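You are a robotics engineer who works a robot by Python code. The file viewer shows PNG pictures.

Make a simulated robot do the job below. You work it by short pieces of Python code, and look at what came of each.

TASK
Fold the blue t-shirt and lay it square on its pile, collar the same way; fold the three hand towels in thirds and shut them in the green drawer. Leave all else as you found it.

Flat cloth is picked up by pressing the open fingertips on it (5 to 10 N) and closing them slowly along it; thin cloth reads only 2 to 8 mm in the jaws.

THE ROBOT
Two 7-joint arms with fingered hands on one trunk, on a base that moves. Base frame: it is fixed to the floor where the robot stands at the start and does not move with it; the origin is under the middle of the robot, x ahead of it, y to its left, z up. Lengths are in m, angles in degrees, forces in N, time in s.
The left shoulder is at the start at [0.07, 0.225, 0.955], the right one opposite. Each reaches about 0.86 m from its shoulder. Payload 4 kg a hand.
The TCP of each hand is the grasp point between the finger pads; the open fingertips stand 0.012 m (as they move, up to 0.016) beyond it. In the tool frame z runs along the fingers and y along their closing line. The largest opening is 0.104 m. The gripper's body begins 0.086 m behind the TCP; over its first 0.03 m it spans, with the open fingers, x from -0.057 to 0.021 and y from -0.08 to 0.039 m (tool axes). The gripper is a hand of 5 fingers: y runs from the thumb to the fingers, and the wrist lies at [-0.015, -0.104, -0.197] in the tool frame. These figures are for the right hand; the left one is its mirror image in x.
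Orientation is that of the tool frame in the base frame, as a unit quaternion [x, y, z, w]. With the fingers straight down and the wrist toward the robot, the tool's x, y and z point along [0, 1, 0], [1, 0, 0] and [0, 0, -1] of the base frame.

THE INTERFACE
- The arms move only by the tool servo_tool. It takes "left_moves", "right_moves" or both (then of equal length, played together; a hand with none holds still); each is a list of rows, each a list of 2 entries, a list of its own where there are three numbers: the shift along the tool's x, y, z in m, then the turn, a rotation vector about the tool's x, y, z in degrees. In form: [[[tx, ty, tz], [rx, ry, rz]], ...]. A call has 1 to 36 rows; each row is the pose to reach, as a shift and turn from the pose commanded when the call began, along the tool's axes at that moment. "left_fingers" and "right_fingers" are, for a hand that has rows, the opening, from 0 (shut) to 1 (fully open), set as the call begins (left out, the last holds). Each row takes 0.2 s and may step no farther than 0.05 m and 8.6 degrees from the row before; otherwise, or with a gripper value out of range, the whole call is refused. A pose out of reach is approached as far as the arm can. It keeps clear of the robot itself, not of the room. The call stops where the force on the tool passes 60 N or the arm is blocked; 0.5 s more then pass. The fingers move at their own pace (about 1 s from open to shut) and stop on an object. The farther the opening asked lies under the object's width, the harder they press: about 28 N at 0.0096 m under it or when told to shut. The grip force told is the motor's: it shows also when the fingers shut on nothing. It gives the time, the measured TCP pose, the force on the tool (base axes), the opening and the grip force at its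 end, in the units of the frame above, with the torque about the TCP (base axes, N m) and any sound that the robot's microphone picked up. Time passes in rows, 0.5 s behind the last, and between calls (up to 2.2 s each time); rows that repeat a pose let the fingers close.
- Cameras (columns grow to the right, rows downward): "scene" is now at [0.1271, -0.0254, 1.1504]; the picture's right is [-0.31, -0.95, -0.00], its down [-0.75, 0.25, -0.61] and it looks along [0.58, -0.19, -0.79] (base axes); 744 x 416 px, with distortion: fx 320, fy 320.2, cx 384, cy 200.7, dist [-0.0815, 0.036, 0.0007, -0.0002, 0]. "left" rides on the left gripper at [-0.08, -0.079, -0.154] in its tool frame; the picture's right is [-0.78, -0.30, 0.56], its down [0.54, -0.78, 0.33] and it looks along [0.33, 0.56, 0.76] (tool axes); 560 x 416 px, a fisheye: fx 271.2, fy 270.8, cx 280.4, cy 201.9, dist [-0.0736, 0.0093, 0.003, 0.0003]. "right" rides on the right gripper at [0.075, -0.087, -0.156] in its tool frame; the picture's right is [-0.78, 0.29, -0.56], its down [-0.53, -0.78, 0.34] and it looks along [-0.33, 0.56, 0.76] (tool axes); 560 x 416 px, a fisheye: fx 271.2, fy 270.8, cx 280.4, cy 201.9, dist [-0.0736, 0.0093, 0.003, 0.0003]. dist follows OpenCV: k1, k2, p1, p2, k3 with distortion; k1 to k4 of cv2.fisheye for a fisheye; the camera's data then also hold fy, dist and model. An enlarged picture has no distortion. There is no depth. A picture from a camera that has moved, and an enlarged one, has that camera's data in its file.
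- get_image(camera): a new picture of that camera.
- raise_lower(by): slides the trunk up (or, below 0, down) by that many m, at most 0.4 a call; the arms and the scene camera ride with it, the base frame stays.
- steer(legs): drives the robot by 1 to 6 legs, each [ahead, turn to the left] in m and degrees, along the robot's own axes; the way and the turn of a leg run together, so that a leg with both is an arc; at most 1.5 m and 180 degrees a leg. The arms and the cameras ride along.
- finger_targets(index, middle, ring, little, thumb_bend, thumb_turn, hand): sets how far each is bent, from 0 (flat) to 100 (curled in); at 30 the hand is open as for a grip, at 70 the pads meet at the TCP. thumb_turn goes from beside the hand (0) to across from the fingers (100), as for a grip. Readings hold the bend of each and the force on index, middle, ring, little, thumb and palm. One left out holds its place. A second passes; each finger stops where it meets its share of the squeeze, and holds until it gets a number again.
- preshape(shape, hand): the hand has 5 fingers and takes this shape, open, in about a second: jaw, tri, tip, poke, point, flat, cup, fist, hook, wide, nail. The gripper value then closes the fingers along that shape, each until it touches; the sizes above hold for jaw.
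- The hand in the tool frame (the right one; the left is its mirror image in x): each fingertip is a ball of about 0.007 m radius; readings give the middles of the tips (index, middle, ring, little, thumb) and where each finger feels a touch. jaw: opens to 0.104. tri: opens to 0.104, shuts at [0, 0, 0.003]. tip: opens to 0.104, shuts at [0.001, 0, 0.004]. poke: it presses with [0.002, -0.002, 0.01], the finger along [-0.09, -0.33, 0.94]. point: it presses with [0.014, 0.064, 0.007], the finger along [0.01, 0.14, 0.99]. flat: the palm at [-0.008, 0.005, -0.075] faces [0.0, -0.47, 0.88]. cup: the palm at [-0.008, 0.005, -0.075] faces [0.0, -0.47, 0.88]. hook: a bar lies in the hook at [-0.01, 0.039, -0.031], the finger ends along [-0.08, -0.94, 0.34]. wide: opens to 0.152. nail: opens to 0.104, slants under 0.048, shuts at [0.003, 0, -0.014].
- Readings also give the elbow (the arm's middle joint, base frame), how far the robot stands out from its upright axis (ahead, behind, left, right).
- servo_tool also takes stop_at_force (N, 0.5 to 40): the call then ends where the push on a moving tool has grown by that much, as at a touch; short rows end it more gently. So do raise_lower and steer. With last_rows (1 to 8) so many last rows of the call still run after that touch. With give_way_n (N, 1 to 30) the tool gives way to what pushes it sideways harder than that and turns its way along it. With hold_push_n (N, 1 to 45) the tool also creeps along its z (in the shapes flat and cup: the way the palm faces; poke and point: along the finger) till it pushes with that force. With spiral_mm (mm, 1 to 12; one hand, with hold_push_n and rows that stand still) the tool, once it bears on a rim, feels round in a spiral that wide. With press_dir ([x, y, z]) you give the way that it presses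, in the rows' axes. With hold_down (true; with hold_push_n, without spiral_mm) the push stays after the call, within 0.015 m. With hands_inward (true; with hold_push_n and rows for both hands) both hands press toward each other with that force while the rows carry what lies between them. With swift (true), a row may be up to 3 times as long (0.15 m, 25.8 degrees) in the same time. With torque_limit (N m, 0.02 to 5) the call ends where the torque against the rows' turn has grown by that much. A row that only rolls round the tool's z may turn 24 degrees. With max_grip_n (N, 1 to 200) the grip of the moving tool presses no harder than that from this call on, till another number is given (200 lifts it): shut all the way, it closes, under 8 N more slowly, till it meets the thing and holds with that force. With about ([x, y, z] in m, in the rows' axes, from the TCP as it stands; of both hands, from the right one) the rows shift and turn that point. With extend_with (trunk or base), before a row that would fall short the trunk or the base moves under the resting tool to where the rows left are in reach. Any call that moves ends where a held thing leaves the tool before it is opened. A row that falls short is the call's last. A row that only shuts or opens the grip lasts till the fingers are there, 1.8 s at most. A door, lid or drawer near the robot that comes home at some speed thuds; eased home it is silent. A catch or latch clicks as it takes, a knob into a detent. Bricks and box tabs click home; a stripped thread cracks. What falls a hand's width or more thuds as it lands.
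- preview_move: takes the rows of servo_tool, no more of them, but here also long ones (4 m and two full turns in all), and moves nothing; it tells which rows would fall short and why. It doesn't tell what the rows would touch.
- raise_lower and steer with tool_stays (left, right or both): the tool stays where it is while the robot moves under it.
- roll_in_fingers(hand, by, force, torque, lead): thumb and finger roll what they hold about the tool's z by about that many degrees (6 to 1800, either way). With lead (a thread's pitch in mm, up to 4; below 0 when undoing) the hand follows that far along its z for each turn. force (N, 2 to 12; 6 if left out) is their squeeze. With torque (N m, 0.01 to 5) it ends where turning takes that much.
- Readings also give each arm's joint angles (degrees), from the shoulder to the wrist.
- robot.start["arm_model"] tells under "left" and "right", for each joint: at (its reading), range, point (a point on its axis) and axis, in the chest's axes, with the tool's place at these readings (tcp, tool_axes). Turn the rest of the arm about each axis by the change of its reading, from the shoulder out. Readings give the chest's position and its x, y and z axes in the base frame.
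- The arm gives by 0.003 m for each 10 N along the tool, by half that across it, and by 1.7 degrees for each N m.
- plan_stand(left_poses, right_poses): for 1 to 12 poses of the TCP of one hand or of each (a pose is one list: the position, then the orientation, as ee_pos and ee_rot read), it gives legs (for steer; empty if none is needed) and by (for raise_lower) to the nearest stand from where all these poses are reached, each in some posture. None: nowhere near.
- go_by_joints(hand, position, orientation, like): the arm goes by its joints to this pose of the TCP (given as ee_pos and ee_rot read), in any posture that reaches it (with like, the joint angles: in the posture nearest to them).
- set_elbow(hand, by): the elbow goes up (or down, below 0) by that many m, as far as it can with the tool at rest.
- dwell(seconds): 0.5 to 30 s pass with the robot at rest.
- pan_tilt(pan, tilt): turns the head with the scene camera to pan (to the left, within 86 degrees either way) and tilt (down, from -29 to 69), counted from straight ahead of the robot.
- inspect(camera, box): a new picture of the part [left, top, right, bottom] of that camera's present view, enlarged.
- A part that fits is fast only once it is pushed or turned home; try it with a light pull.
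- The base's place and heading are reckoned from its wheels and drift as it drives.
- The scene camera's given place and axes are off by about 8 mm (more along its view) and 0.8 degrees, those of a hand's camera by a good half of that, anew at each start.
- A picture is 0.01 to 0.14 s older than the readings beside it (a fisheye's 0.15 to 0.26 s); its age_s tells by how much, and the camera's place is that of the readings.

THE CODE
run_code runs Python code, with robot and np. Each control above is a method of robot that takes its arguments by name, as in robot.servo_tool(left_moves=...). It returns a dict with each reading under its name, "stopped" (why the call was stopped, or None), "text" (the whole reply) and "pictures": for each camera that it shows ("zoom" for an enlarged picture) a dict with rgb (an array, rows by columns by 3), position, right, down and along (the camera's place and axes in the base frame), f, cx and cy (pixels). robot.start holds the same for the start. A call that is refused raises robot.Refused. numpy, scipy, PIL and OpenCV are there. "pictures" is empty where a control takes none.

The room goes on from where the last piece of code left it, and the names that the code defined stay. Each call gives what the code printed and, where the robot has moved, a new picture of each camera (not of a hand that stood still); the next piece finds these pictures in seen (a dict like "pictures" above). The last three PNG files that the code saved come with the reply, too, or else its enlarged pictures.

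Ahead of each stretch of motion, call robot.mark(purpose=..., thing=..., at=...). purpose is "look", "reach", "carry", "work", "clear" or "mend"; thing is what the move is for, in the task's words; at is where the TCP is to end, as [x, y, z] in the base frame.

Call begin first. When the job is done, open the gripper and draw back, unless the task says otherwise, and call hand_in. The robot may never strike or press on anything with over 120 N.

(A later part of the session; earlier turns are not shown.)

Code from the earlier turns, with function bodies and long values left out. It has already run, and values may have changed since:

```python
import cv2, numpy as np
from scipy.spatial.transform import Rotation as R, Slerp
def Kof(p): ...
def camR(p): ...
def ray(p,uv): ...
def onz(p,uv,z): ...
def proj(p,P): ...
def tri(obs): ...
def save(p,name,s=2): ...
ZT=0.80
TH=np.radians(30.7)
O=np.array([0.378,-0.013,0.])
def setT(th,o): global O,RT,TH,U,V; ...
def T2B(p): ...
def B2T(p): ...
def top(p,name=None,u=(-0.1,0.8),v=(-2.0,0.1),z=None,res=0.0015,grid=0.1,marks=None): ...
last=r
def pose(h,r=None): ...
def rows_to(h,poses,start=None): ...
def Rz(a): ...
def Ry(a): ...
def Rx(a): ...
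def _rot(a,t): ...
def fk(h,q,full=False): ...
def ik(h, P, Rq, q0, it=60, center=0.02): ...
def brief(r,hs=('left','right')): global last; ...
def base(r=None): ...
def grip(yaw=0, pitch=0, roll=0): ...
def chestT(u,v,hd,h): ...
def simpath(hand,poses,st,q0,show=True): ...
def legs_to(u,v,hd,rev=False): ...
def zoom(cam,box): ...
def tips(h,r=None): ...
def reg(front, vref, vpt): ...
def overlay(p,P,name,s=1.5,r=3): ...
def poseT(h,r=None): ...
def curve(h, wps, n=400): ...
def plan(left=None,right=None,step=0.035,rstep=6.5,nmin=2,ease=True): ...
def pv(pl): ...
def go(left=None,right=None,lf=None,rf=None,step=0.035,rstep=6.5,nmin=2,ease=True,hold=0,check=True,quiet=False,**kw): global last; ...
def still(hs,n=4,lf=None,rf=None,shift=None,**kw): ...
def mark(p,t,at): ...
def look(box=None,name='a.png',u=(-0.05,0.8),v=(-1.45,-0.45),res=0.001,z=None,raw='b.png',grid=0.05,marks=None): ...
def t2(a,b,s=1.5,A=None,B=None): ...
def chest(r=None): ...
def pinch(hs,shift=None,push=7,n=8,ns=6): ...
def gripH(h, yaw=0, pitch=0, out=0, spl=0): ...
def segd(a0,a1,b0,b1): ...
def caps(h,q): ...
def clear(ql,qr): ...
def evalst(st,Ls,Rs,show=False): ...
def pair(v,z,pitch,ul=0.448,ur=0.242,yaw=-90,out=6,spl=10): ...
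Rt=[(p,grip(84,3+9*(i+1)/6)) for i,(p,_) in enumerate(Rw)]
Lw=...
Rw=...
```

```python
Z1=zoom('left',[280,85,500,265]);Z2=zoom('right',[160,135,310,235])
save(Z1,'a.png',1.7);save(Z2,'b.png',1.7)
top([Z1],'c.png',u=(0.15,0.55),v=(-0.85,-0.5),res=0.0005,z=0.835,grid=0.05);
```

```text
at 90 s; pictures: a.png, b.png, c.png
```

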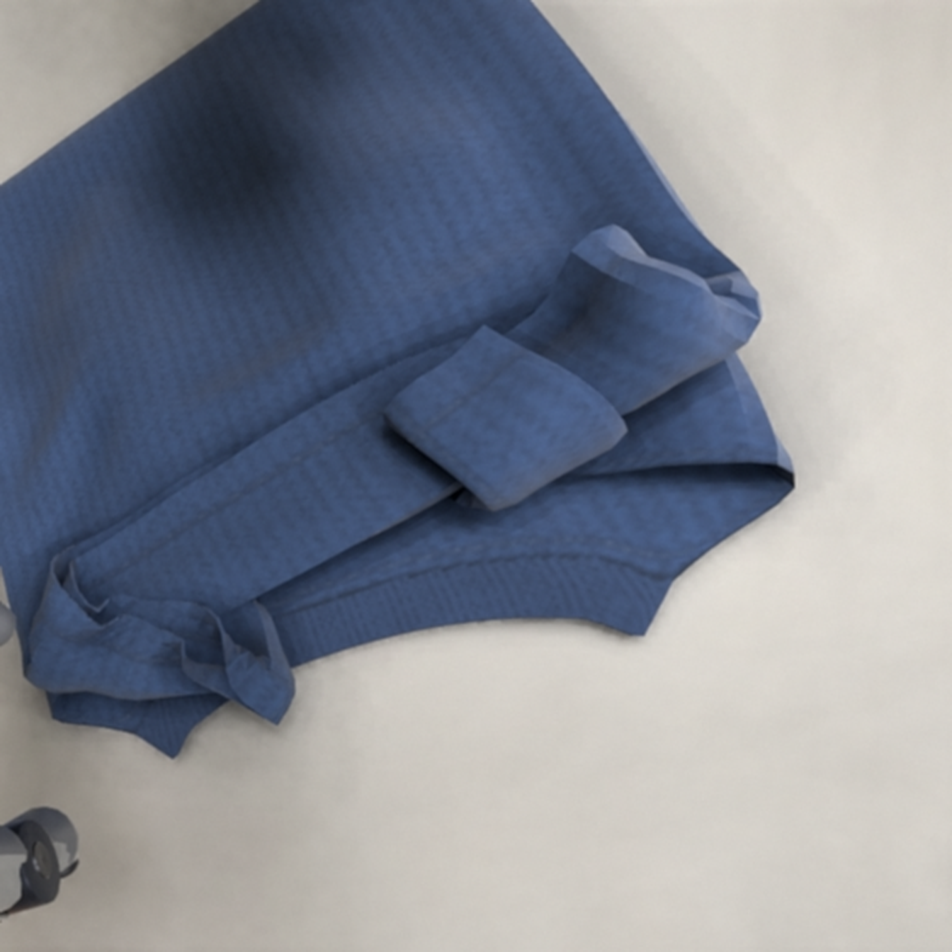

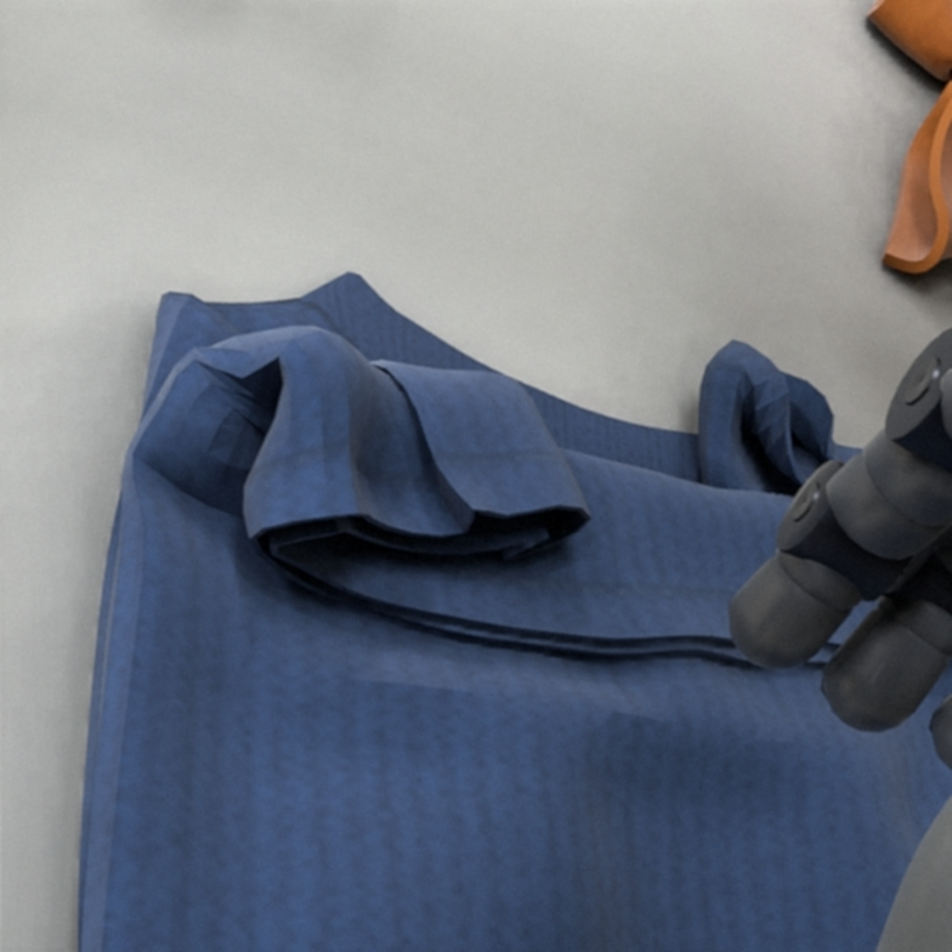

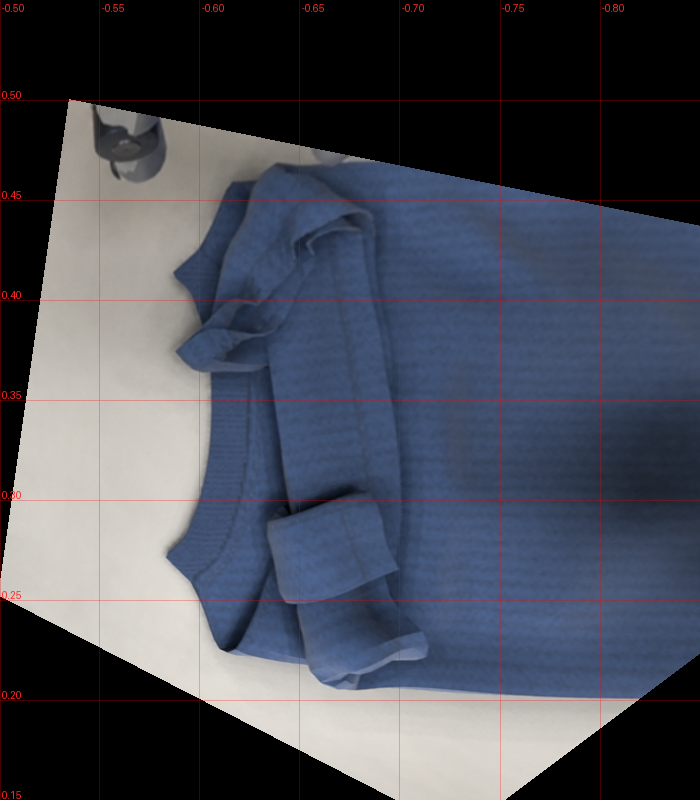

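```python
print('flap corner',t2((384,414),(590,516),1.7))
print('flap seam',t2((485,325),(472,518),1.7))
print('corner',t2((610,228),(250,535),1.7))
print('neck',t2((644,634),(354,273),1.7))
print('shoulder',t2((795,484),(165,294),1.7))
print('far tip',t2((278,723),(735,342),1.7))
```

```text
flap corner (array([ 0.3058, -0.6799,  0.8413]), [0.0012, 0.0012])
flap seam (array([ 0.2706, -0.6915,  0.8485]), [0.0026, 0.0026])
corner (array([ 0.2273, -0.7049,  0.8452]), [0.0002, 0.0002])
neck (array([ 0.2667, -0.5912,  0.8004]), [0.0033, 0.0033])
shoulder (array([ 0.2177, -0.62  ,  0.8075]), [0.0036, 0.0036])
far tip (array([ 0.3775, -0.5917,  0.8182]), [0.0007, 0.0007])
at 90 s; pictures: none, as the robot has not moved
```

```python
mark('work','blue t-shirt hem',[0.245,-0.575,0.834])
Lw=[([0.35,-0.66,0.93],grip(-75,0)),([0.26,-0.74,0.885],grip(-75,5)),([0.247,-0.742,0.846],grip(-78,6)),([0.246,-0.72,0.837],grip(-80,6)),([0.246,-0.65,0.835],grip(-80,2)),([0.246,-0.565,0.828],grip(-80,-2)),([0.27,-0.55,0.87],grip(-80,-2)),([0.33,-0.58,0.93],grip(-80,0))]
Rw=[([0.27,-0.94,0.97],grip(45,4)),([0.29,-1.05,0.98],grip(20,0)),([0.30,-1.09,0.98],grip(10)),([0.30,-1.10,0.98],grip(5)),([0.30,-1.11,0.98],grip(-8)),([0.30,-1.11,0.98],grip(-22)),([0.30,-1.11,0.98],grip(-30)),([0.30,-1.11,0.98],grip(-40))]
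r=go(Lw,Rw,lf=0.1,step=0.028,rstep=5.5)
S,Z=look([100,180,400,380],v=(-1.05,-0.45),u=(0.1,0.6),res=0.0007,z=0.825)
```

```text
t=94.0 stopped=stopped in row 20 (left hand): the held thing left the tool; the commanded pose is now the measured one
left T=[ 0.2453 -0.5796  0.8294] F=[-3.9  0.6  2.2] w=0.0099 g=0.2 ff=[0.1, 0.0, 0.1, 0.0, 0.0, 0.1] q=[46, 94, -71, 97, 130, -62, -95]
right T=[ 0.3    -1.1105  0.981 ] F=[-2.8 -1.7  0.6] w=0.0450 g=0.1 ff=[0.0, 0.0, 0.1, 0.0, 0.0, 0.1] q=[102, 27, -96, 133, 66, -104, 122]
  | left joints allow a turn about the tool's z of: [120.0, -50.0] | right joints allow a turn about the tool's z of: [100.0, -280.0] | stopped in row 20 (left hand): the held thing left the tool; the commanded pose is now the measured one
at 94 s; pictures: scene, right, left, a.png, b.png
```

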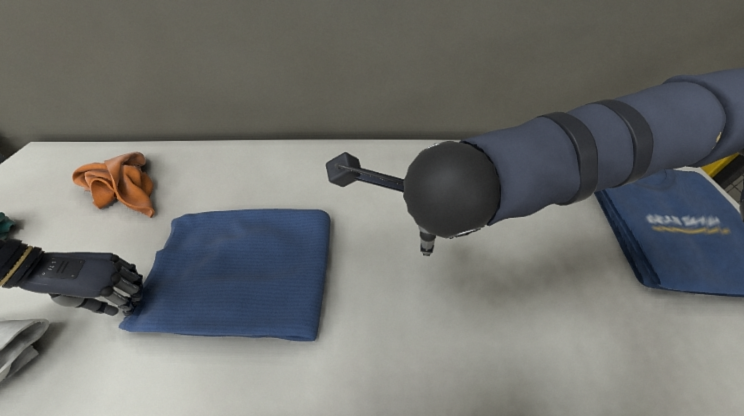

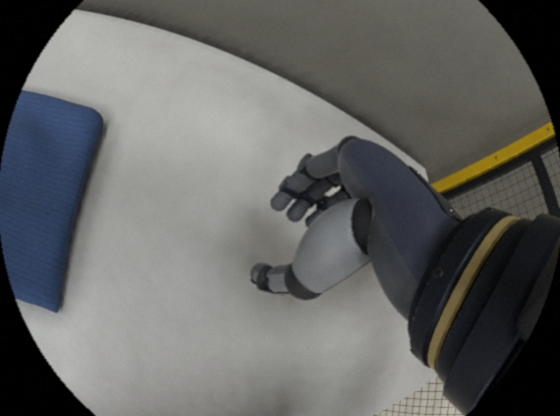

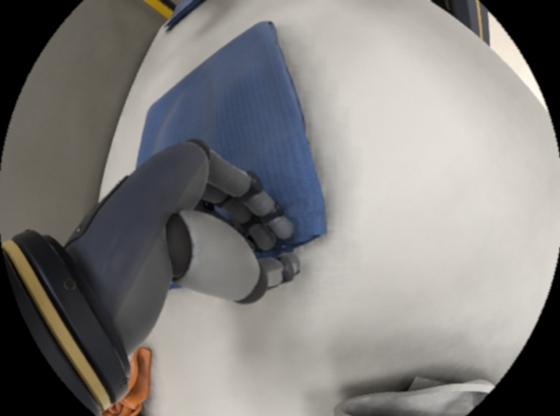

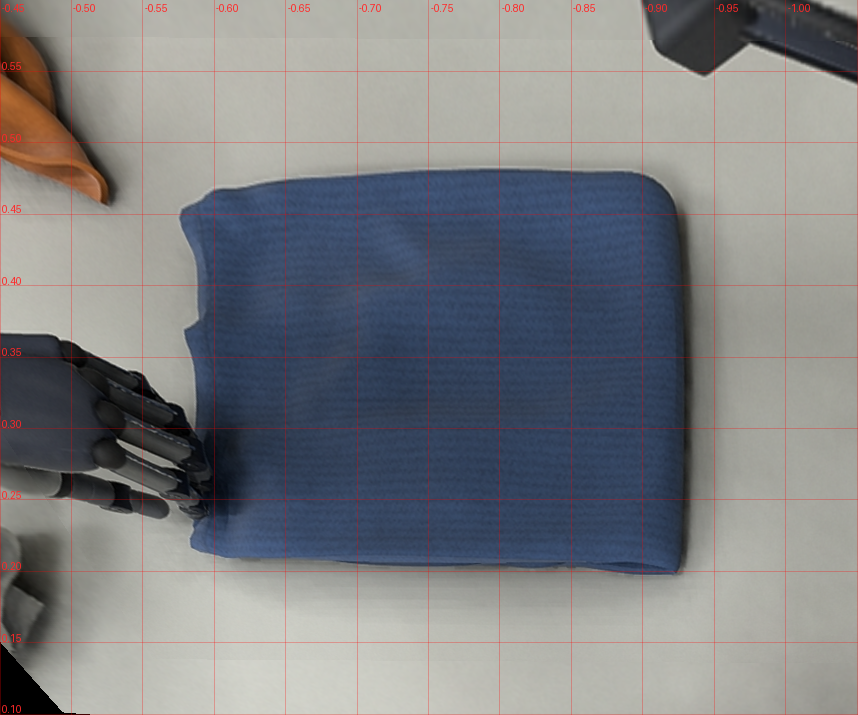

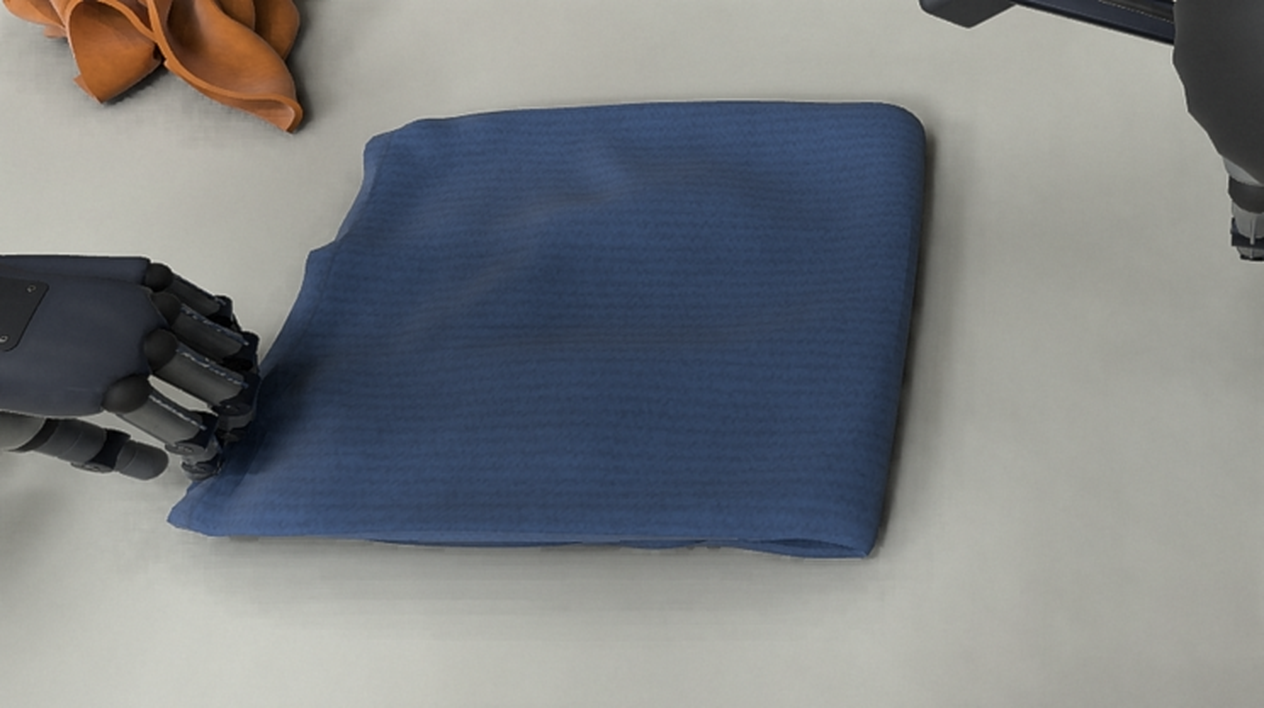

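```python
b=base();print(b)
def ev1(st,L,Rr,seeds=None):
    c,rc=chestT(*st); best=None
    ql,e1,a1=ik('left',rc.inv().apply(T2B(L[0])-c),rc.inv()*L[1],[60,50,-75,80,96,-56,-50],it=40)
    qr,e2,a2=ik('right',rc.inv().apply(T2B(Rr[0])-c),rc.inv()*Rr[1],[80,10,-100,110,60,-100,140],it=40)
    d,d2=clear(ql,qr)
    return 'L%s R%s err %.3f %.3f cl %.3f %.3f'%(ql.round().astype(int),qr.round().astype(int),max(e1,a1/300),max(e2,a2/300),d,d2)
L=([.443,-.915,.815],gripH('left',-90,0,6,5));Rr=([.238,-.915,.815],gripH('right',-85,0,4,0))
for h in (0.2,0.3,0.4):
    for hd in (-10,0,10): print(h,hd,ev1((b[0],b[1],hd,h),L,Rr))
print()
for v0 in (-0.85,-0.75,-0.65):
  for u0 in (-0.1,-0.17):
    for hd in (-10,-30): print(u0,v0,hd,ev1((u0,v0,hd,0.28),L,Rr))
```

```text
[-0.1097 -1.0329 -0.3718]
0.2 -10 L[ 60  49 -70  82 107 -69 -61] R[  69  -22  -99   78   67 -114  171] err 0.000 0.034 cl 0.021 0.173
0.2 0 L[ 65  32 -73  70 105 -73 -64] R[  75  -22 -103   69   78 -114  171] err 0.000 0.034 cl -0.003 0.194
0.2 10 L[ 69  15 -75  55 105 -77 -70] R[  78  -18 -107   65   87 -114  171] err 0.000 0.050 cl -0.034 0.204
0.3 -10 L[ 52  42 -71  70 105 -63 -71] R[  50  -22 -100   70   44 -114  171] err 0.000 0.024 cl 0.046 0.183
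0.3 0 L[ 57  26 -73  57 103 -68 -76] R[  53  -22  -99   61   51 -114  171] err 0.000 0.018 cl 0.019 0.185
0.3 10 L[ 61   7 -74  38 102 -73 -84] R[  54  -14  -96   62   54 -114  171] err 0.000 0.038 cl 0.001 0.203
0.4 -10 L[ 46  31 -69  49 106 -61 -87] R[  29  -22  -89   55   12 -109  158] err 0.000 0.045 cl 0.062 0.166
0.4 0 L[ 52  12 -70  28 104 -67 -95] R[  32  -22  -85   49   17 -110  163] err 0.000 0.014 cl 0.038 0.169
0.4 10 L[  56   -3  -74   15  104  -68 -101] R[  29  -16  -75   55   11 -114  164] err 0.021 0.000 cl 0.013 0.181

-0.1 -0.85 -10 L[ 58  22 -76  66  96 -58 -52] R[  60    3 -103   98   53 -114  171] err 0.000 0.021 cl 0.014 0.218
-0.1 -0.85 -30 L[ 50  53 -73  88  98 -47 -44] R[  61  -18 -110   86   51 -114  166] err 0.000 0.000 cl 0.036 0.164
-0.17 -0.85 -10 L[ 63  10 -71  38 101 -65 -70] R[  66   -1 -105   88   56 -112  171] err 0.000 0.000 cl 0.036 0.228
-0.17 -0.85 -30 L[ 53  46 -69  70 104 -55 -57] R[  58  -21 -103   70   41 -111  151] err 0.000 0.000 cl 0.036 0.189
-0.1 -0.75 -10 L[ 61   5 -76  50  94 -57 -52] R[  61   21 -104  112   47 -114  171] err 0.000 0.010 cl 0.027 0.213
-0.1 -0.75 -30 L[ 55  38 -75  78  92 -48 -37] R[  64   -2 -109   98   47 -112  162] err 0.000 0.000 cl 0.036 0.196
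-0.17 -0.75 -10 L[ 66  -8 -71  17 101 -63 -73] R[  65   16 -103  100   50 -111  166] err 0.012 0.000 cl 0.022 0.223
-0.17 -0.75 -30 L[ 58  31 -70  58 100 -55 -53] R[  66   -7 -106   83   47 -106  152] err 0.000 0.000 cl 0.036 0.222
-0.1 -0.65 -10 L[ 66 -22 -70   3  99 -58 -72] R[  58   37 -100  119   38 -113  163] err 0.034 0.000 cl 0.050 0.193
-0.1 -0.65 -30 L[ 59  21 -75  61  90 -50 -37] R[  66   14 -107  105   41 -107  153] err 0.000 0.000 cl 0.036 0.226
-0.17 -0.65 -10 L[ 67 -22 -70   3 101 -58 -74] R[  64   32 -101  107   43 -106  157] err 0.059 0.000 cl -0.013 0.193
-0.17 -0.65 -30 L[ 63  12 -69  33  99 -57 -58] R[  68    8 -105   90   43 -101  146] err 0.000 0.000 cl 0.036 0.245
at 94 s; pictures: none, as the robot has not moved
```

```python
c,rc=chest()
def jpath(h,q1,n=6):
    q0=np.array(last[h+'_joint angles']);c,rc=chest();out=[]
    for s in np.linspace(1/n,1,n):
        p,A=fk(h,q0+(np.array(q1)-q0)*s); out.append((rc.apply(p)+c,rc*R.from_matrix(A)))
    return out
for x in (-0.09,-0.16,-0.22):
    d=np.array([-0.2,-0.85,-0.5]);d/=np.linalg.norm(d); res=[]
    for roll in range(0,360,45):
        rr=R.align_vectors([d],[[0,0,1]])[0]*R.from_euler('z',roll,degrees=True)
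        q,ep,er=ik('left',np.array([x,0.28,0.78-c[2]]),rr,[-10,70,-70,100,100,-30,0])
        if ep>0.003: continue
        ys=np.arange(0.26,0.0,-0.02)
        path=jpath('left',q)+[(rc.apply([x,y,0.78-c[2]])+c,rc*rr) for y in ys]
        t=robot.preview_move(left_moves=rows_to('left',path))['text'].split('\n')[0]
        if 'fall short' in t:
            k=int(t.split('row ')[1].split(',')[0].split(' ')[0]); res.append((roll,round(float(ys[k-7]),2) if k>6 else None,'body' if 'body' in t else 'lim'))
        else: res.append((roll,'all'))
    print(x,res)
def hold2(cu,cv,z,yaw,pitch,half=0.103,dyr=0,dyl=0):
    n=np.array([-np.sin(np.radians(yaw)),np.cos(np.radians(yaw))])
    return (([cu+half*n[0],cv+half*n[1],z],gripH('left',yaw,pitch,6,5)),([cu-half*n[0],cv-half*n[1],z],gripH('right',yaw,pitch,5,10)))
seq=[hold2(.34,-.915,.815,-90,0)]
for h in (0.2,0.25):
  for st in [(-0.17,-0.78,-30),(-0.17,-0.74,-35),(-0.19,-0.72,-40)]:
    print(st,h,ev1(st+(h,),*seq[0]))
print('lay')
seq=[hold2(.5,-1.68,1.24,-2,35),hold2(.61,-1.675,1.19,-2,45),hold2(.45,-1.67,1.0,-2,45),hold2(.28,-1.665,.875,-2,45),hold2(.22,-1.665,.875,-2,45)]
for st in [(-0.16,-1.40,-25,0.49),(-0.16,-1.45,-15,0.49),(-0.16,-1.45,-20,0.40)]:
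    print(st);evalst(st,[s[0] for s in seq],[s[1] for s in seq],True)
```

```text
-0.09 [(45, None, 'lim'), (90, 0.08, 'body'), (135, 0.22, 'lim'), (180, 0.1, 'body')]
-0.16 [(45, None, 'lim'), (90, 0.08, 'body'), (180, 0.1, 'body')]
-0.22 [(45, None, 'lim'), (90, None, 'lim'), (135, None, 'lim'), (180, 'all')]
(-0.17, -0.78, -30) 0.2 L[ 63  41 -70  72 100 -60 -44] R[  81  -11 -108   92   61 -106  157] err 0.000 0.000 cl 0.048 0.189
(-0.17, -0.74, -35) 0.2 L[ 63  43 -70  73  99 -58 -41] R[  81   -9 -107   91   57 -104  150] err 0.000 0.000 cl 0.048 0.197
(-0.19, -0.72, -40) 0.2 L[ 62  47 -68  70 101 -58 -42] R[  79  -13 -106   83   53 -102  141] err 0.000 0.000 cl 0.048 0.208
(-0.17, -0.78, -30) 0.25 L[ 59  38 -70  66 100 -57 -49] R[  71  -10 -107   87   50 -107  153] err 0.000 0.000 cl 0.048 0.209
(-0.17, -0.74, -35) 0.25 L[ 58  41 -70  67 100 -55 -46] R[  71   -9 -107   87   47 -104  147] err 0.000 0.000 cl 0.048 0.215
(-0.19, -0.72, -40) 0.25 L[ 58  44 -68  64 102 -55 -48] R[  69  -13 -105   78   43 -101  138] err 0.000 0.000 cl 0.048 0.213
lay
(-0.16, -1.4, -25, 0.49)
[ 0.5  -1.58  1.24] [ 68  29 -79  99  -1 -84  88] [ 0.5  -1.78  1.24] [ 72  31 -77  72  54 -18  20] err 0.000 0.000 clear 0.048 0.270
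[ 0.61 -1.57  1.19] [ 64  25 -81  73 -17 -63  97] [ 0.61 -1.78  1.19] [  76   -3 -119   11   51   22   56] err 0.000 0.005 clear 0.045 0.235
[ 0.45 -1.57  1.  ] [ 40  18 -86  73 -41 -76 113] [ 0.45 -1.77  1.  ] [ 49  22 -84  49  63  23  -1] err 0.000 0.000 clear 0.048 0.252
[ 0.28 -1.56  0.88] [ 20   4 -88  56 -60 -84 125] [ 0.28 -1.77  0.88] [ 29  30 -84  53  60  41  -6] err 0.000 0.000 clear 0.048 0.211
[ 0.22 -1.56  0.88] [ 12   2 -84  58 -68 -87 123] [ 0.22 -1.77  0.88] [ 23  38 -82  63  61  43 -11] err 0.000 0.000 clear 0.048 0.200
(-0.16, -1.45, -15, 0.49)
[ 0.5  -1.58  1.24] [ 68  23 -80  97  -1 -78  85] [ 0.5  -1.78  1.24] [ 64  43 -69  89  31 -27  42] err 0.000 0.000 clear 0.048 0.264
[ 0.61 -1.57  1.19] [ 64  18 -81  69 -19 -56  95] [ 0.61 -1.78  1.19] [ 62  21 -65  51  18  -3  40] err 0.000 0.000 clear 0.048 0.264
[ 0.45 -1.57  1.  ] [ 40  15 -87  72 -45 -69 112] [ 0.45 -1.77  1.  ] [ 21  22 -34  67  -3   6  29] err 0.000 0.000 clear 0.048 0.247
[ 0.28 -1.56  0.88] [ 19   6 -90  59 -64 -78 125] [ 0.28 -1.77  0.88] [ -4  20 -21  65  -6  27  19] err 0.000 0.000 clear 0.048 0.213
[ 0.22 -1.56  0.88] [ 11   5 -87  62 -72 -81 122] [ 0.22 -1.77  0.88] [-13  22 -18  72  -5  29  17] err 0.000 0.000 clear 0.048 0.204
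(-0.16, -1.45, -20, 0.4)
[ 0.5  -1.58  1.24] [ 77  30 -76 105  10 -86  81] [ 0.5  -1.78  1.24] [ 75  36 -68  86  45 -35  31] err 0.000 0.000 clear 0.048 0.263
[ 0.61 -1.57  1.19] [ 71  28 -79  83  -7 -64  87] [ 0.61 -1.78  1.19] [ 74  18 -74  52  43  -9  24] err 0.000 0.000 clear 0.048 0.268
[ 0.45 -1.57  1.  ] [ 46  27 -86  94 -34 -79 102] [ 0.45 -1.77  1.  ] [ 29  26 -43  80   8  -7  27] err 0.000 0.000 clear 0.048 0.259
[ 0.28 -1.56  0.88] [ 22  18 -89  87 -58 -89 109] [ 0.28 -1.77  0.88] [ -4  27 -27  87  -2  10  21] err 0.000 0.000 clear 0.048 0.234
[ 0.22 -1.56  0.88] [ 11  15 -84  89 -69 -89 105] [ 0.22 -1.77  0.88] [-14  30 -22  94  -2  13  20] err 0.000 0.000 clear 0.048 0.219
at 94 s; pictures: scene
```

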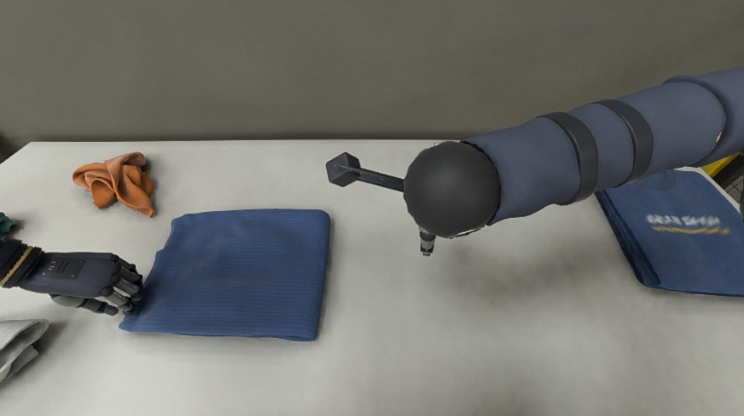

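```python
def asif(st,wp,h=None):
    # table-frame waypoint as seen from stance st -> same place relative to the robot as it now stands
    b=base(); dz=0 if len(st)<4 else (chest()[0][2]-0.9549)-st[3]
    a=b[2]-st[2]; p=Rz(a).apply(np.array(wp[0])-[st[0],st[1],0])+[b[0],b[1],dz]
    return (p,Rz(a)*wp[1])
def drive_sim(legs):
    b=base().copy()
    for d,t in legs:
        h0=np.radians(b[2]);tt=np.radians(t)
        if abs(tt)<1e-6: b[:2]+=d*np.array([np.cos(h0),np.sin(h0)])
        else: b[:2]+=d/tt*np.array([np.sin(h0+tt)-np.sin(h0),-np.cos(h0+tt)+np.cos(h0)])
        b[2]+=t
    return b
legs=[[-0.09,-85],[-0.22,0],[0,50]]
st=drive_sim(legs);print(st)
Lp,Rp=hold2(.34,-.915,.93,-90,0)
Lq,Rq=hold2(.34,-.915,.815,-90,0)
Lw=[([0.255,-0.565,0.87],grip(-80,-2)),([0.38,-0.62,0.94],grip(-70,0)),asif(st,Lp)]
Rw=[([0.30,-1.10,0.98],grip(-41)),([0.30,-1.06,0.96],grip(-44)),asif(st,Rp)]
print(Lw[-1][0],Rw[-1][0])
print(pv(plan(Lw+[asif(st,Lq)],Rw+[asif(st,Rq)])))
```

```text
[ -0.1876  -0.7578 -35.3718]
[ 0.497  -0.7999  0.93  ] [ 0.3282 -0.9181  0.93  ]
['every row is in reach']
at 94 s; pictures: scene
```

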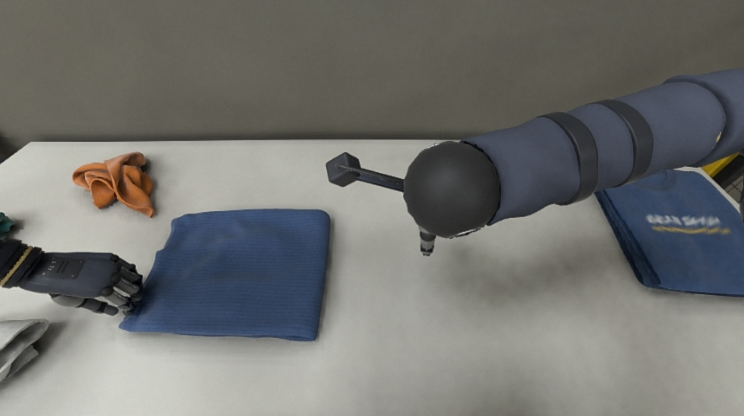

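```python
mark('reach','folded blue t-shirt',[0.443,-0.915,0.93])
r=go(Lw,Rw,lf=0.6,rf=0.6)
brief(robot.steer(legs=legs));print(base())
```

```text
t=97.7 stopped=None
left T=[ 0.4968 -0.7992  0.9307] F=[-2.8  1.3 -0.6] w=0.0626 g=0.0 ff=[0.0, 0.0, 0.0, 0.0, 0.0, 0.0] q=[70, 48, -62, 76, 100, -71, -36]
right T=[ 0.3287 -0.9169  0.9297] F=[-2.  -4.4  1.2] w=0.0605 g=0.0 ff=[0.0, 0.0, 0.0, 0.0, 0.0, 0.0] q=[94, -13, -99, 90, 70, -109, 147]
  | left joints allow a turn about the tool's z of: [70.0, -200.0] | right joints allow a turn about the tool's z of: [30.0, -120.0]
t=105.4 stopped=None
left T=[ 0.4377 -0.9028  0.93  ] F=[-1.7  2.8  1.4] w=0.0626 g=0.1 ff=[0.0, 0.0, 0.0, 0.0, 0.1, 0.0] q=[70, 48, -62, 76, 100, -71, -36]
right T=[ 0.2322 -0.9064  0.9291] F=[-4.  -1.9  1.9] w=0.0605 g=0.0 ff=[0.0, 0.0, 0.0, 0.0, 0.0, 0.0] q=[94, -13, -99, 90, 70, -109, 147]
[ -0.2015  -0.7541 -34.3718]
at 105 s; pictures: scene, right, left
```

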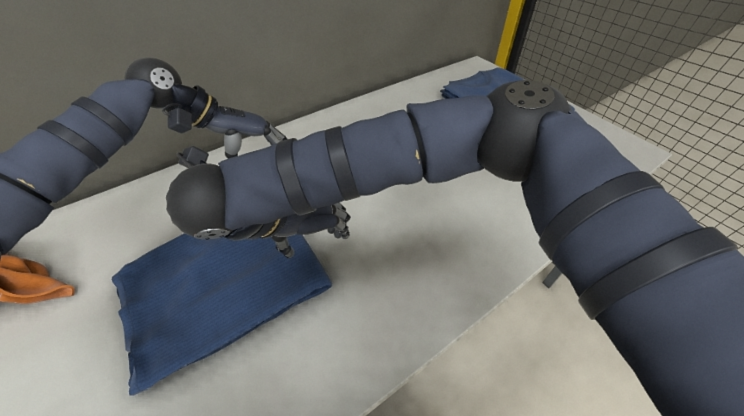

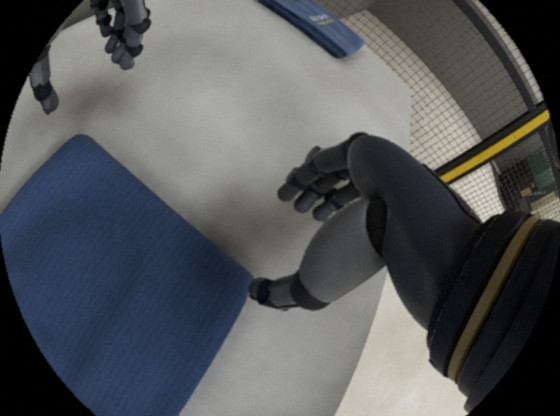

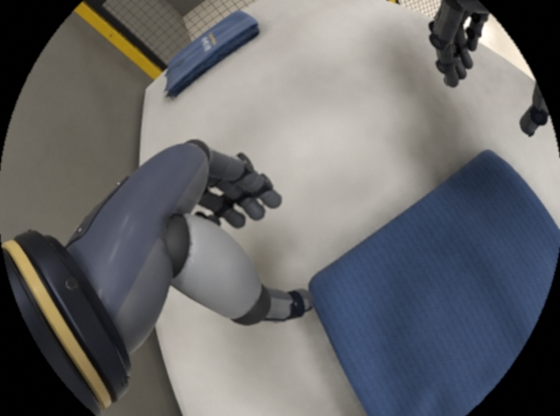

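```python
S4,R4,L4=seen['scene'],seen['right'],seen['left']
print('front',B2T(onz(S4,[(362,414),(548,264),(671,153)],ZT)),'back',B2T(onz(S4,[(50,212),(478,56)],ZT)))
X,e=tri([(S4,(332,285)),(R4,(254,277)),(L4,(489,150))]);print('near',B2T(X),e)
X,e=tri([(R4,(83,134)),(L4,(309,281))]);print('far',B2T(X),e)
a=top([S4],None,u=(0.1,0.6),v=(-1.05,-0.55),z=0.82,res=0.001,grid=0.05)
top([R4],'b.png',u=(0.1,0.6),v=(-1.05,-0.55),z=0.82,res=0.0007,grid=0.05)
top([L4],'c.png',u=(0.1,0.6),v=(-1.05,-0.55),z=0.82,res=0.0007,grid=0.05)
top([S4],'a.png',u=(0.1,0.6),v=(-1.05,-0.55),z=0.82,res=0.0007,grid=0.05);
```

```text
front [[-0.0062 -0.8489  0.8   ]
 [-0.0032 -1.2946  0.8   ]
 [ 0.0136 -1.897   0.8   ]] back [[ 0.7481 -0.4454  0.8   ]
 [ 0.764  -1.887   0.8   ]]
near [ 0.1982 -0.9126  0.8164] [0.0009, 0.0026, 0.0019]
far [ 0.4653 -0.909   0.8114] [0.0019, 0.0019]
at 105 s; pictures: b.png, c.png, a.png
```

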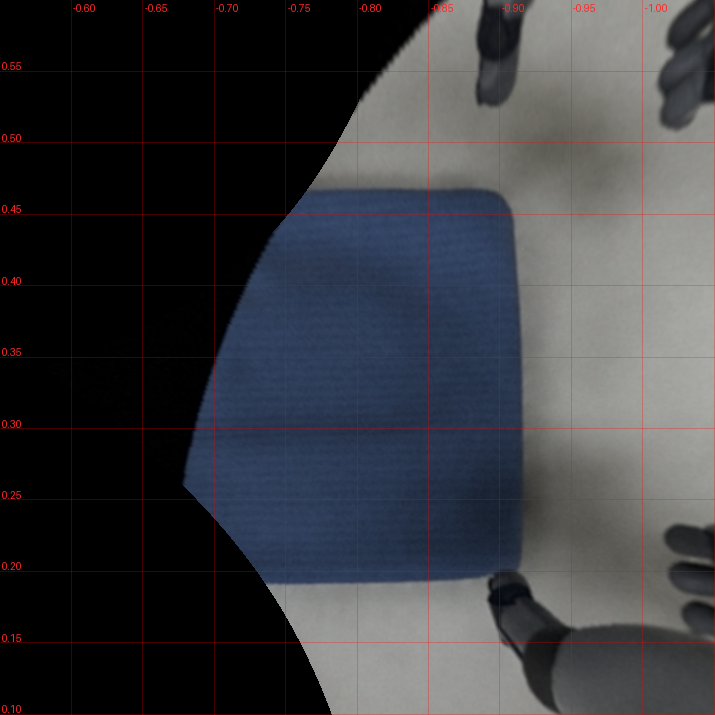

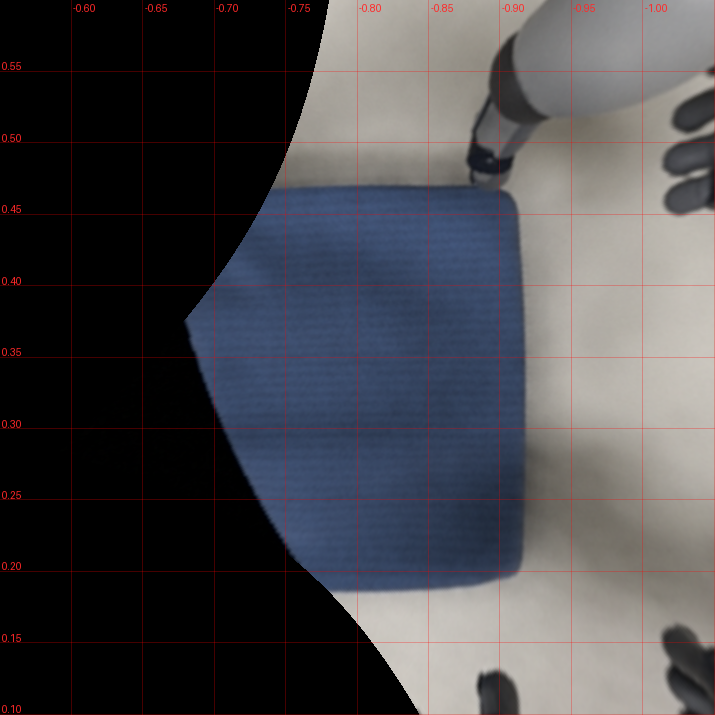

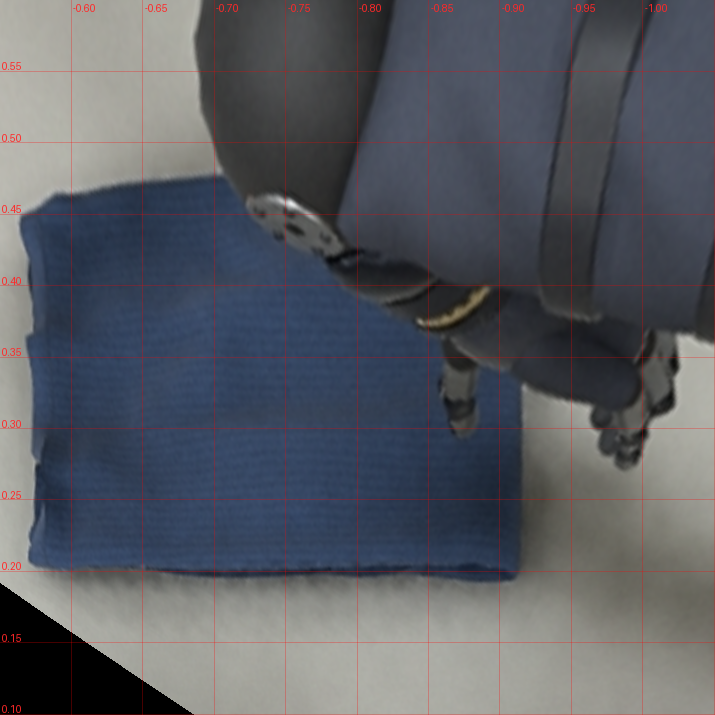

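```python
Lq,Rq=hold2(.331,-.902,.826,-89,-3,half=0.102)
Lm,Rm=hold2(.332,-.903,.87,-89,-2,half=0.102)
mark('reach','folded blue t-shirt',Lq[0])
r=go([Lm,Lq],[Rm,Rq],lf=0.52,rf=0.52,step=0.025)
r=still(('left','right'),n=7,hold_push_n=7)
print(B2T(tips('left')));print(B2T(tips('right')))
```

```text
t=107.1 stopped=None
left T=[ 0.4332 -0.9007  0.8258] F=[-2.5  4.5  2.5] w=0.0538 g=0.1 ff=[0.1, 0.1, 0.1, 0.0, 0.0, 0.0] q=[62, 45, -65, 72, 96, -64, -41]
right T=[ 0.2292 -0.9041  0.8258] F=[-5.1 -1.9  0.7] w=0.0534 g=0.0 ff=[0.0, 0.1, 0.0, 0.0, 0.0, 0.1] q=[74, -11, -98, 87, 50, -109, 143]
  | left joints allow a turn about the tool's z of: [60.0, -190.0] | right joints allow a turn about the tool's z of: [40.0, -210.0]
t=109.0 stopped=None
left T=[ 0.4318 -0.9     0.8182] F=[-1.9  3.1  4.4] w=0.0542 g=0.0 ff=[0.1, 0.0, 0.1, 0.0, 0.0, 0.1] q=[61, 44, -65, 72, 96, -64, -41]
right T=[ 0.2291 -0.9034  0.8189] F=[-5.2 -1.1  3.9] w=0.0546 g=0.0 ff=[0.1, 0.0, 0.0, 0.1, 0.0, 0.0] q=[73, -11, -99, 86, 49, -108, 144]
  | left joints allow a turn about the tool's z of: [60.0, -190.0] | right joints allow a turn about the tool's z of: [40.0, -210.0]
[[ 0.4231 -0.9338  0.813 ]
 [ 0.4405 -0.9338  0.8114]
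 [ 0.4561 -0.9369  0.8133]
 [ 0.4728 -0.9401  0.8246]
 [ 0.4343 -0.865   0.8175]]
[[ 0.242  -0.9352  0.8141]
 [ 0.2247 -0.9392  0.8123]
 [ 0.2083 -0.9434  0.8147]
 [ 0.193  -0.9482  0.8248]
 [ 0.2221 -0.8686  0.8177]]
at 109 s; pictures: scene, right, left
```

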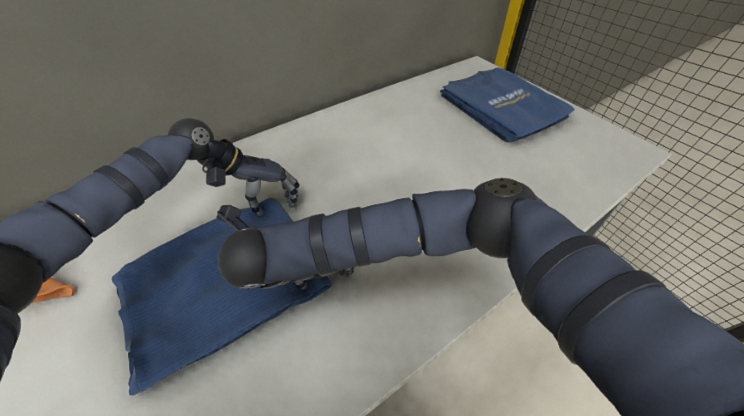

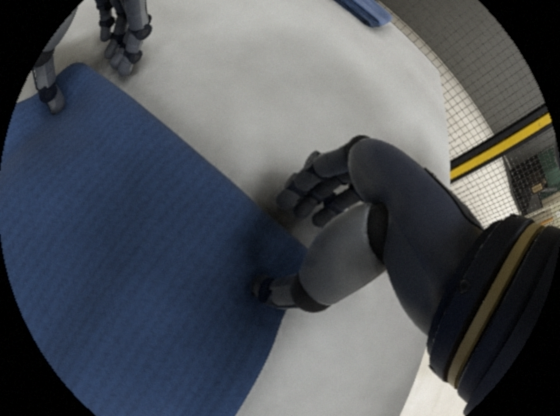

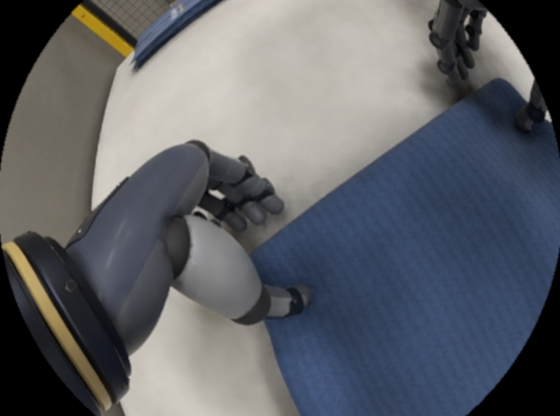

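```python
ZP1=zoom('scene',[430,55,590,150]);ZP1T=(TH,O.copy())
r=still(('left','right'),n=3,hold_push_n=7)
mark('carry','folded blue t-shirt',[0.432,-0.87,0.89])
r=pinch(('left','right'),{'left':[0,0.018,0],'right':[0,0.018,0]},push=7,n=8,ns=6)
Lq,Rq=hold2(.331,-.872,.885,-89,-3,half=0.103)
r=go([Lq],[Rq],lf=0,rf=0,step=0.02,max_grip_n=30)
save(zoom('left',[215,170,375,330]),'a.png',1.5);save(zoom('right',[200,170,360,330]),'b.png',1.5)
```

```text
t=110.1 stopped=None
left T=[ 0.4313 -0.8999  0.817 ] F=[-1.3  3.4  6.5] w=0.0542 g=0.0 ff=[0.0, 0.0, 0.1, 0.0, 0.0, 0.1] q=[61, 44, -65, 72, 96, -64, -41]
right T=[ 0.229  -0.9034  0.8177] F=[-4.  -1.6  5.1] w=0.0542 g=0.0 ff=[0.1, 0.0, 0.0, 0.1, 0.1, 0.0] q=[73, -11, -99, 86, 49, -108, 144]
  | left joints allow a turn about the tool's z of: [60.0, -190.0] | right joints allow a turn about the tool's z of: [40.0, -210.0]
t=112.2 stopped=None
left T=[ 0.4311 -0.8827  0.8185] F=[-0.9  0.2  7.7] w=0.0046 g=0.1 ff=[0.0, 0.2, 0.0, 0.0, 0.0, 0.1] q=[60, 47, -65, 74, 97, -64, -42]
right T=[ 0.229  -0.8846  0.8187] F=[-3.4 -1.7  6.8] w=0.0077 g=0.0 ff=[0.1, 0.0, 0.1, 0.0, 0.0, 0.0] q=[72, -14, -99, 85, 49, -109, 144]
  | left joints allow a turn about the tool's z of: [60.0, -200.0] | right joints allow a turn about the tool's z of: [30.0, -200.0]
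t=114.0 stopped=None
left T=[ 0.4343 -0.8689  0.8807] F=[-2.5  2.   0.3] w=0.0000 g=28.3 ff=[0.1, 0.0, 0.0, 0.1, 0.0, 0.0] q=[64, 51, -62, 78, 98, -70, -38]
right T=[ 0.229  -0.8735  0.8824] F=[-3.8 -0.8 -0.1] w=0.0000 g=27.5 ff=[0.1, 0.0, 0.1, 0.0, 0.0, 0.0] q=[78, -16, -93, 87, 55, -115, 144]
  | left joints allow a turn about the tool's z of: [70.0, -220.0] | right joints allow a turn about the tool's z of: [30.0, -120.0]
at 114 s; pictures: scene, right, left, a.png, b.png
```

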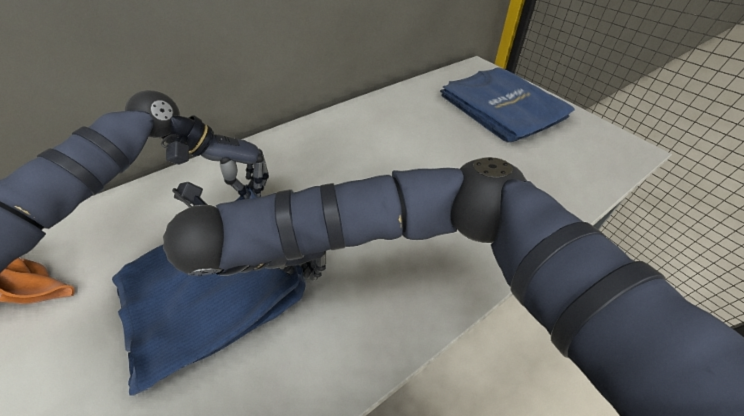

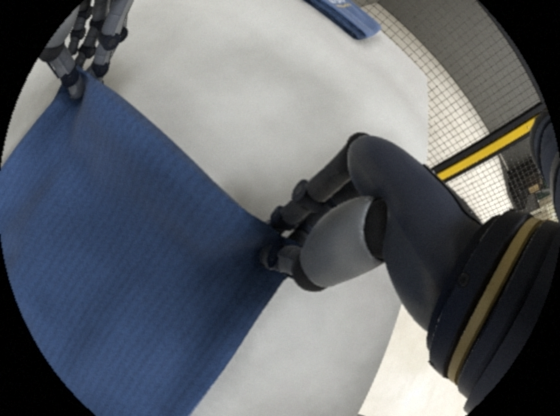

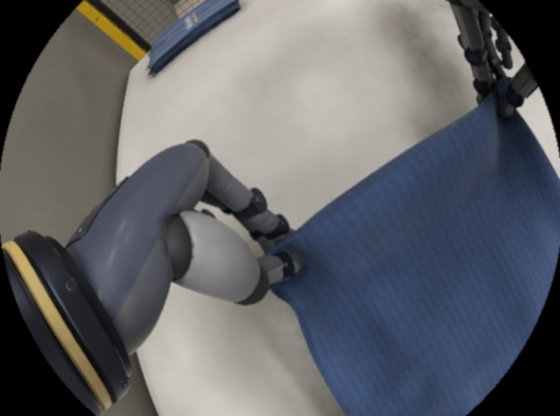

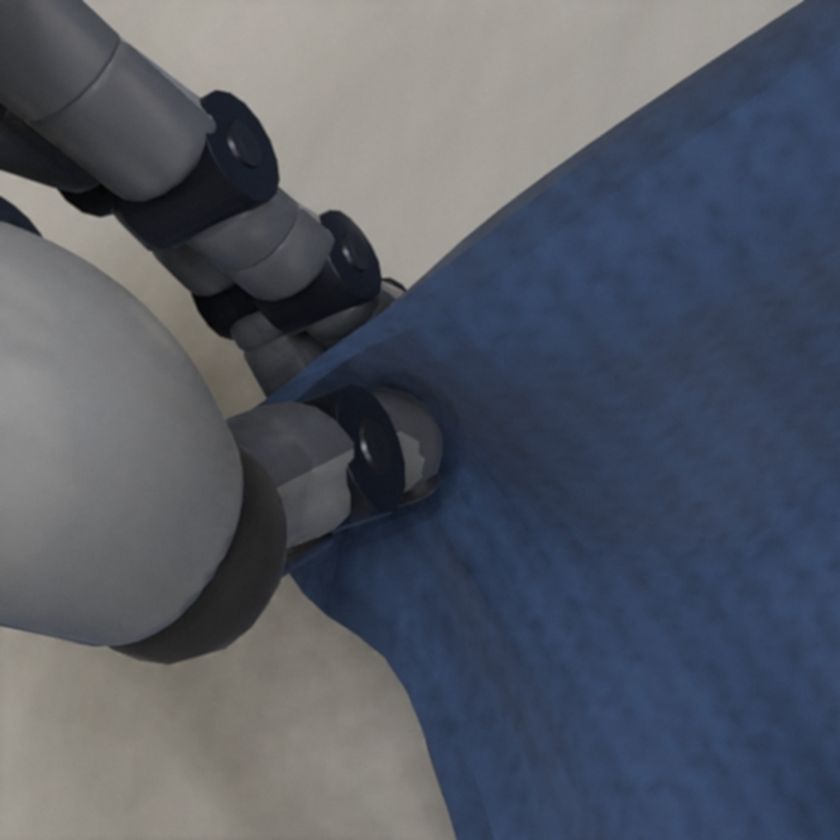

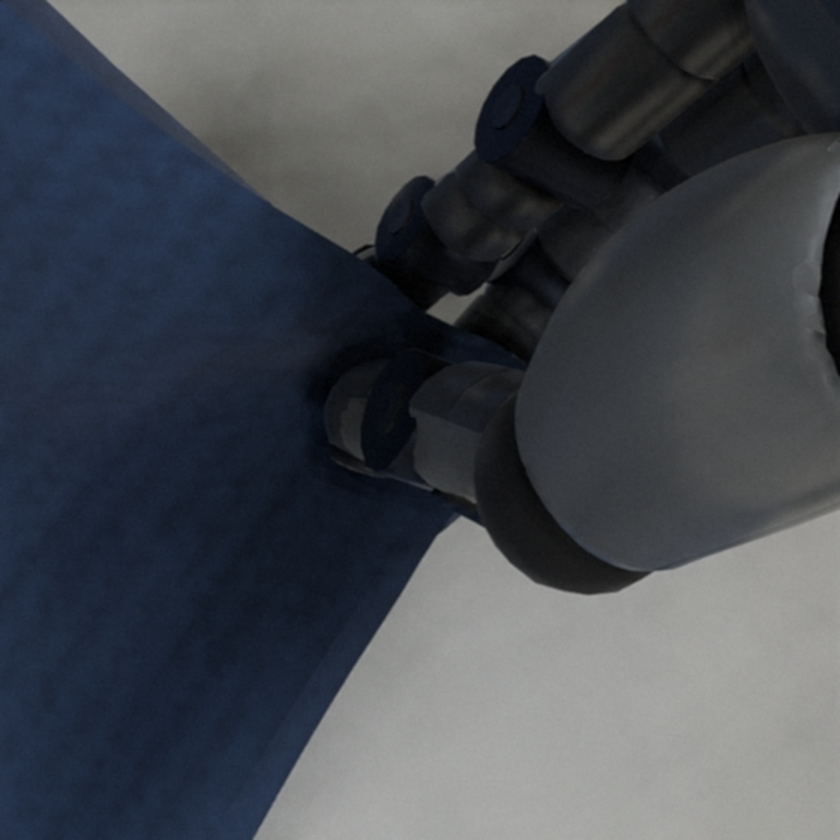

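```python
print(last['trunk travel left (down, up)'])
mark('carry','folded blue t-shirt',[0.434,-0.869,1.165])
brief(robot.raise_lower(by=0.28))
b=base()
def relT(x,y,z):
    b=base(); return Rz(b[2]).apply([x,y,0])+[b[0],b[1],z]
c=relT(0.50,0.0,1.26);print(c)
w1=hold2(.325,-.89,1.225,-82,0,half=0.104);w2=hold2(.28,-.97,1.255,-52,8,half=0.104);w3=hold2(c[0],c[1],1.26,b[2]+16,20,half=0.104)
Lw=[w1[0],w2[0],w3[0]];Rw=[w1[1],w2[1],w3[1]]
print(pv(plan(Lw,Rw,0.03,5)))
```

```text
[-0.651, 0.289]
t=118.0 stopped=None
left T=[ 0.4351 -0.869   1.1592] F=[-2.7  1.2 -1.8] w=0.0000 g=27.6 ff=[0.0, 0.1, 0.1, 0.0, 0.0, 0.1] q=[65, 51, -63, 78, 99, -69, -38]
right T=[ 0.229  -0.8738  1.1607] F=[-2.8 -1.7 -0.2] w=0.0000 g=27.2 ff=[0.0, 0.0, 0.0, 0.0, 0.1, 0.0] q=[78, -16, -93, 87, 55, -115, 144]
[ 0.2112 -1.0364  1.26  ]
['every row is in reach']
at 118 s; pictures: scene, right, left
```

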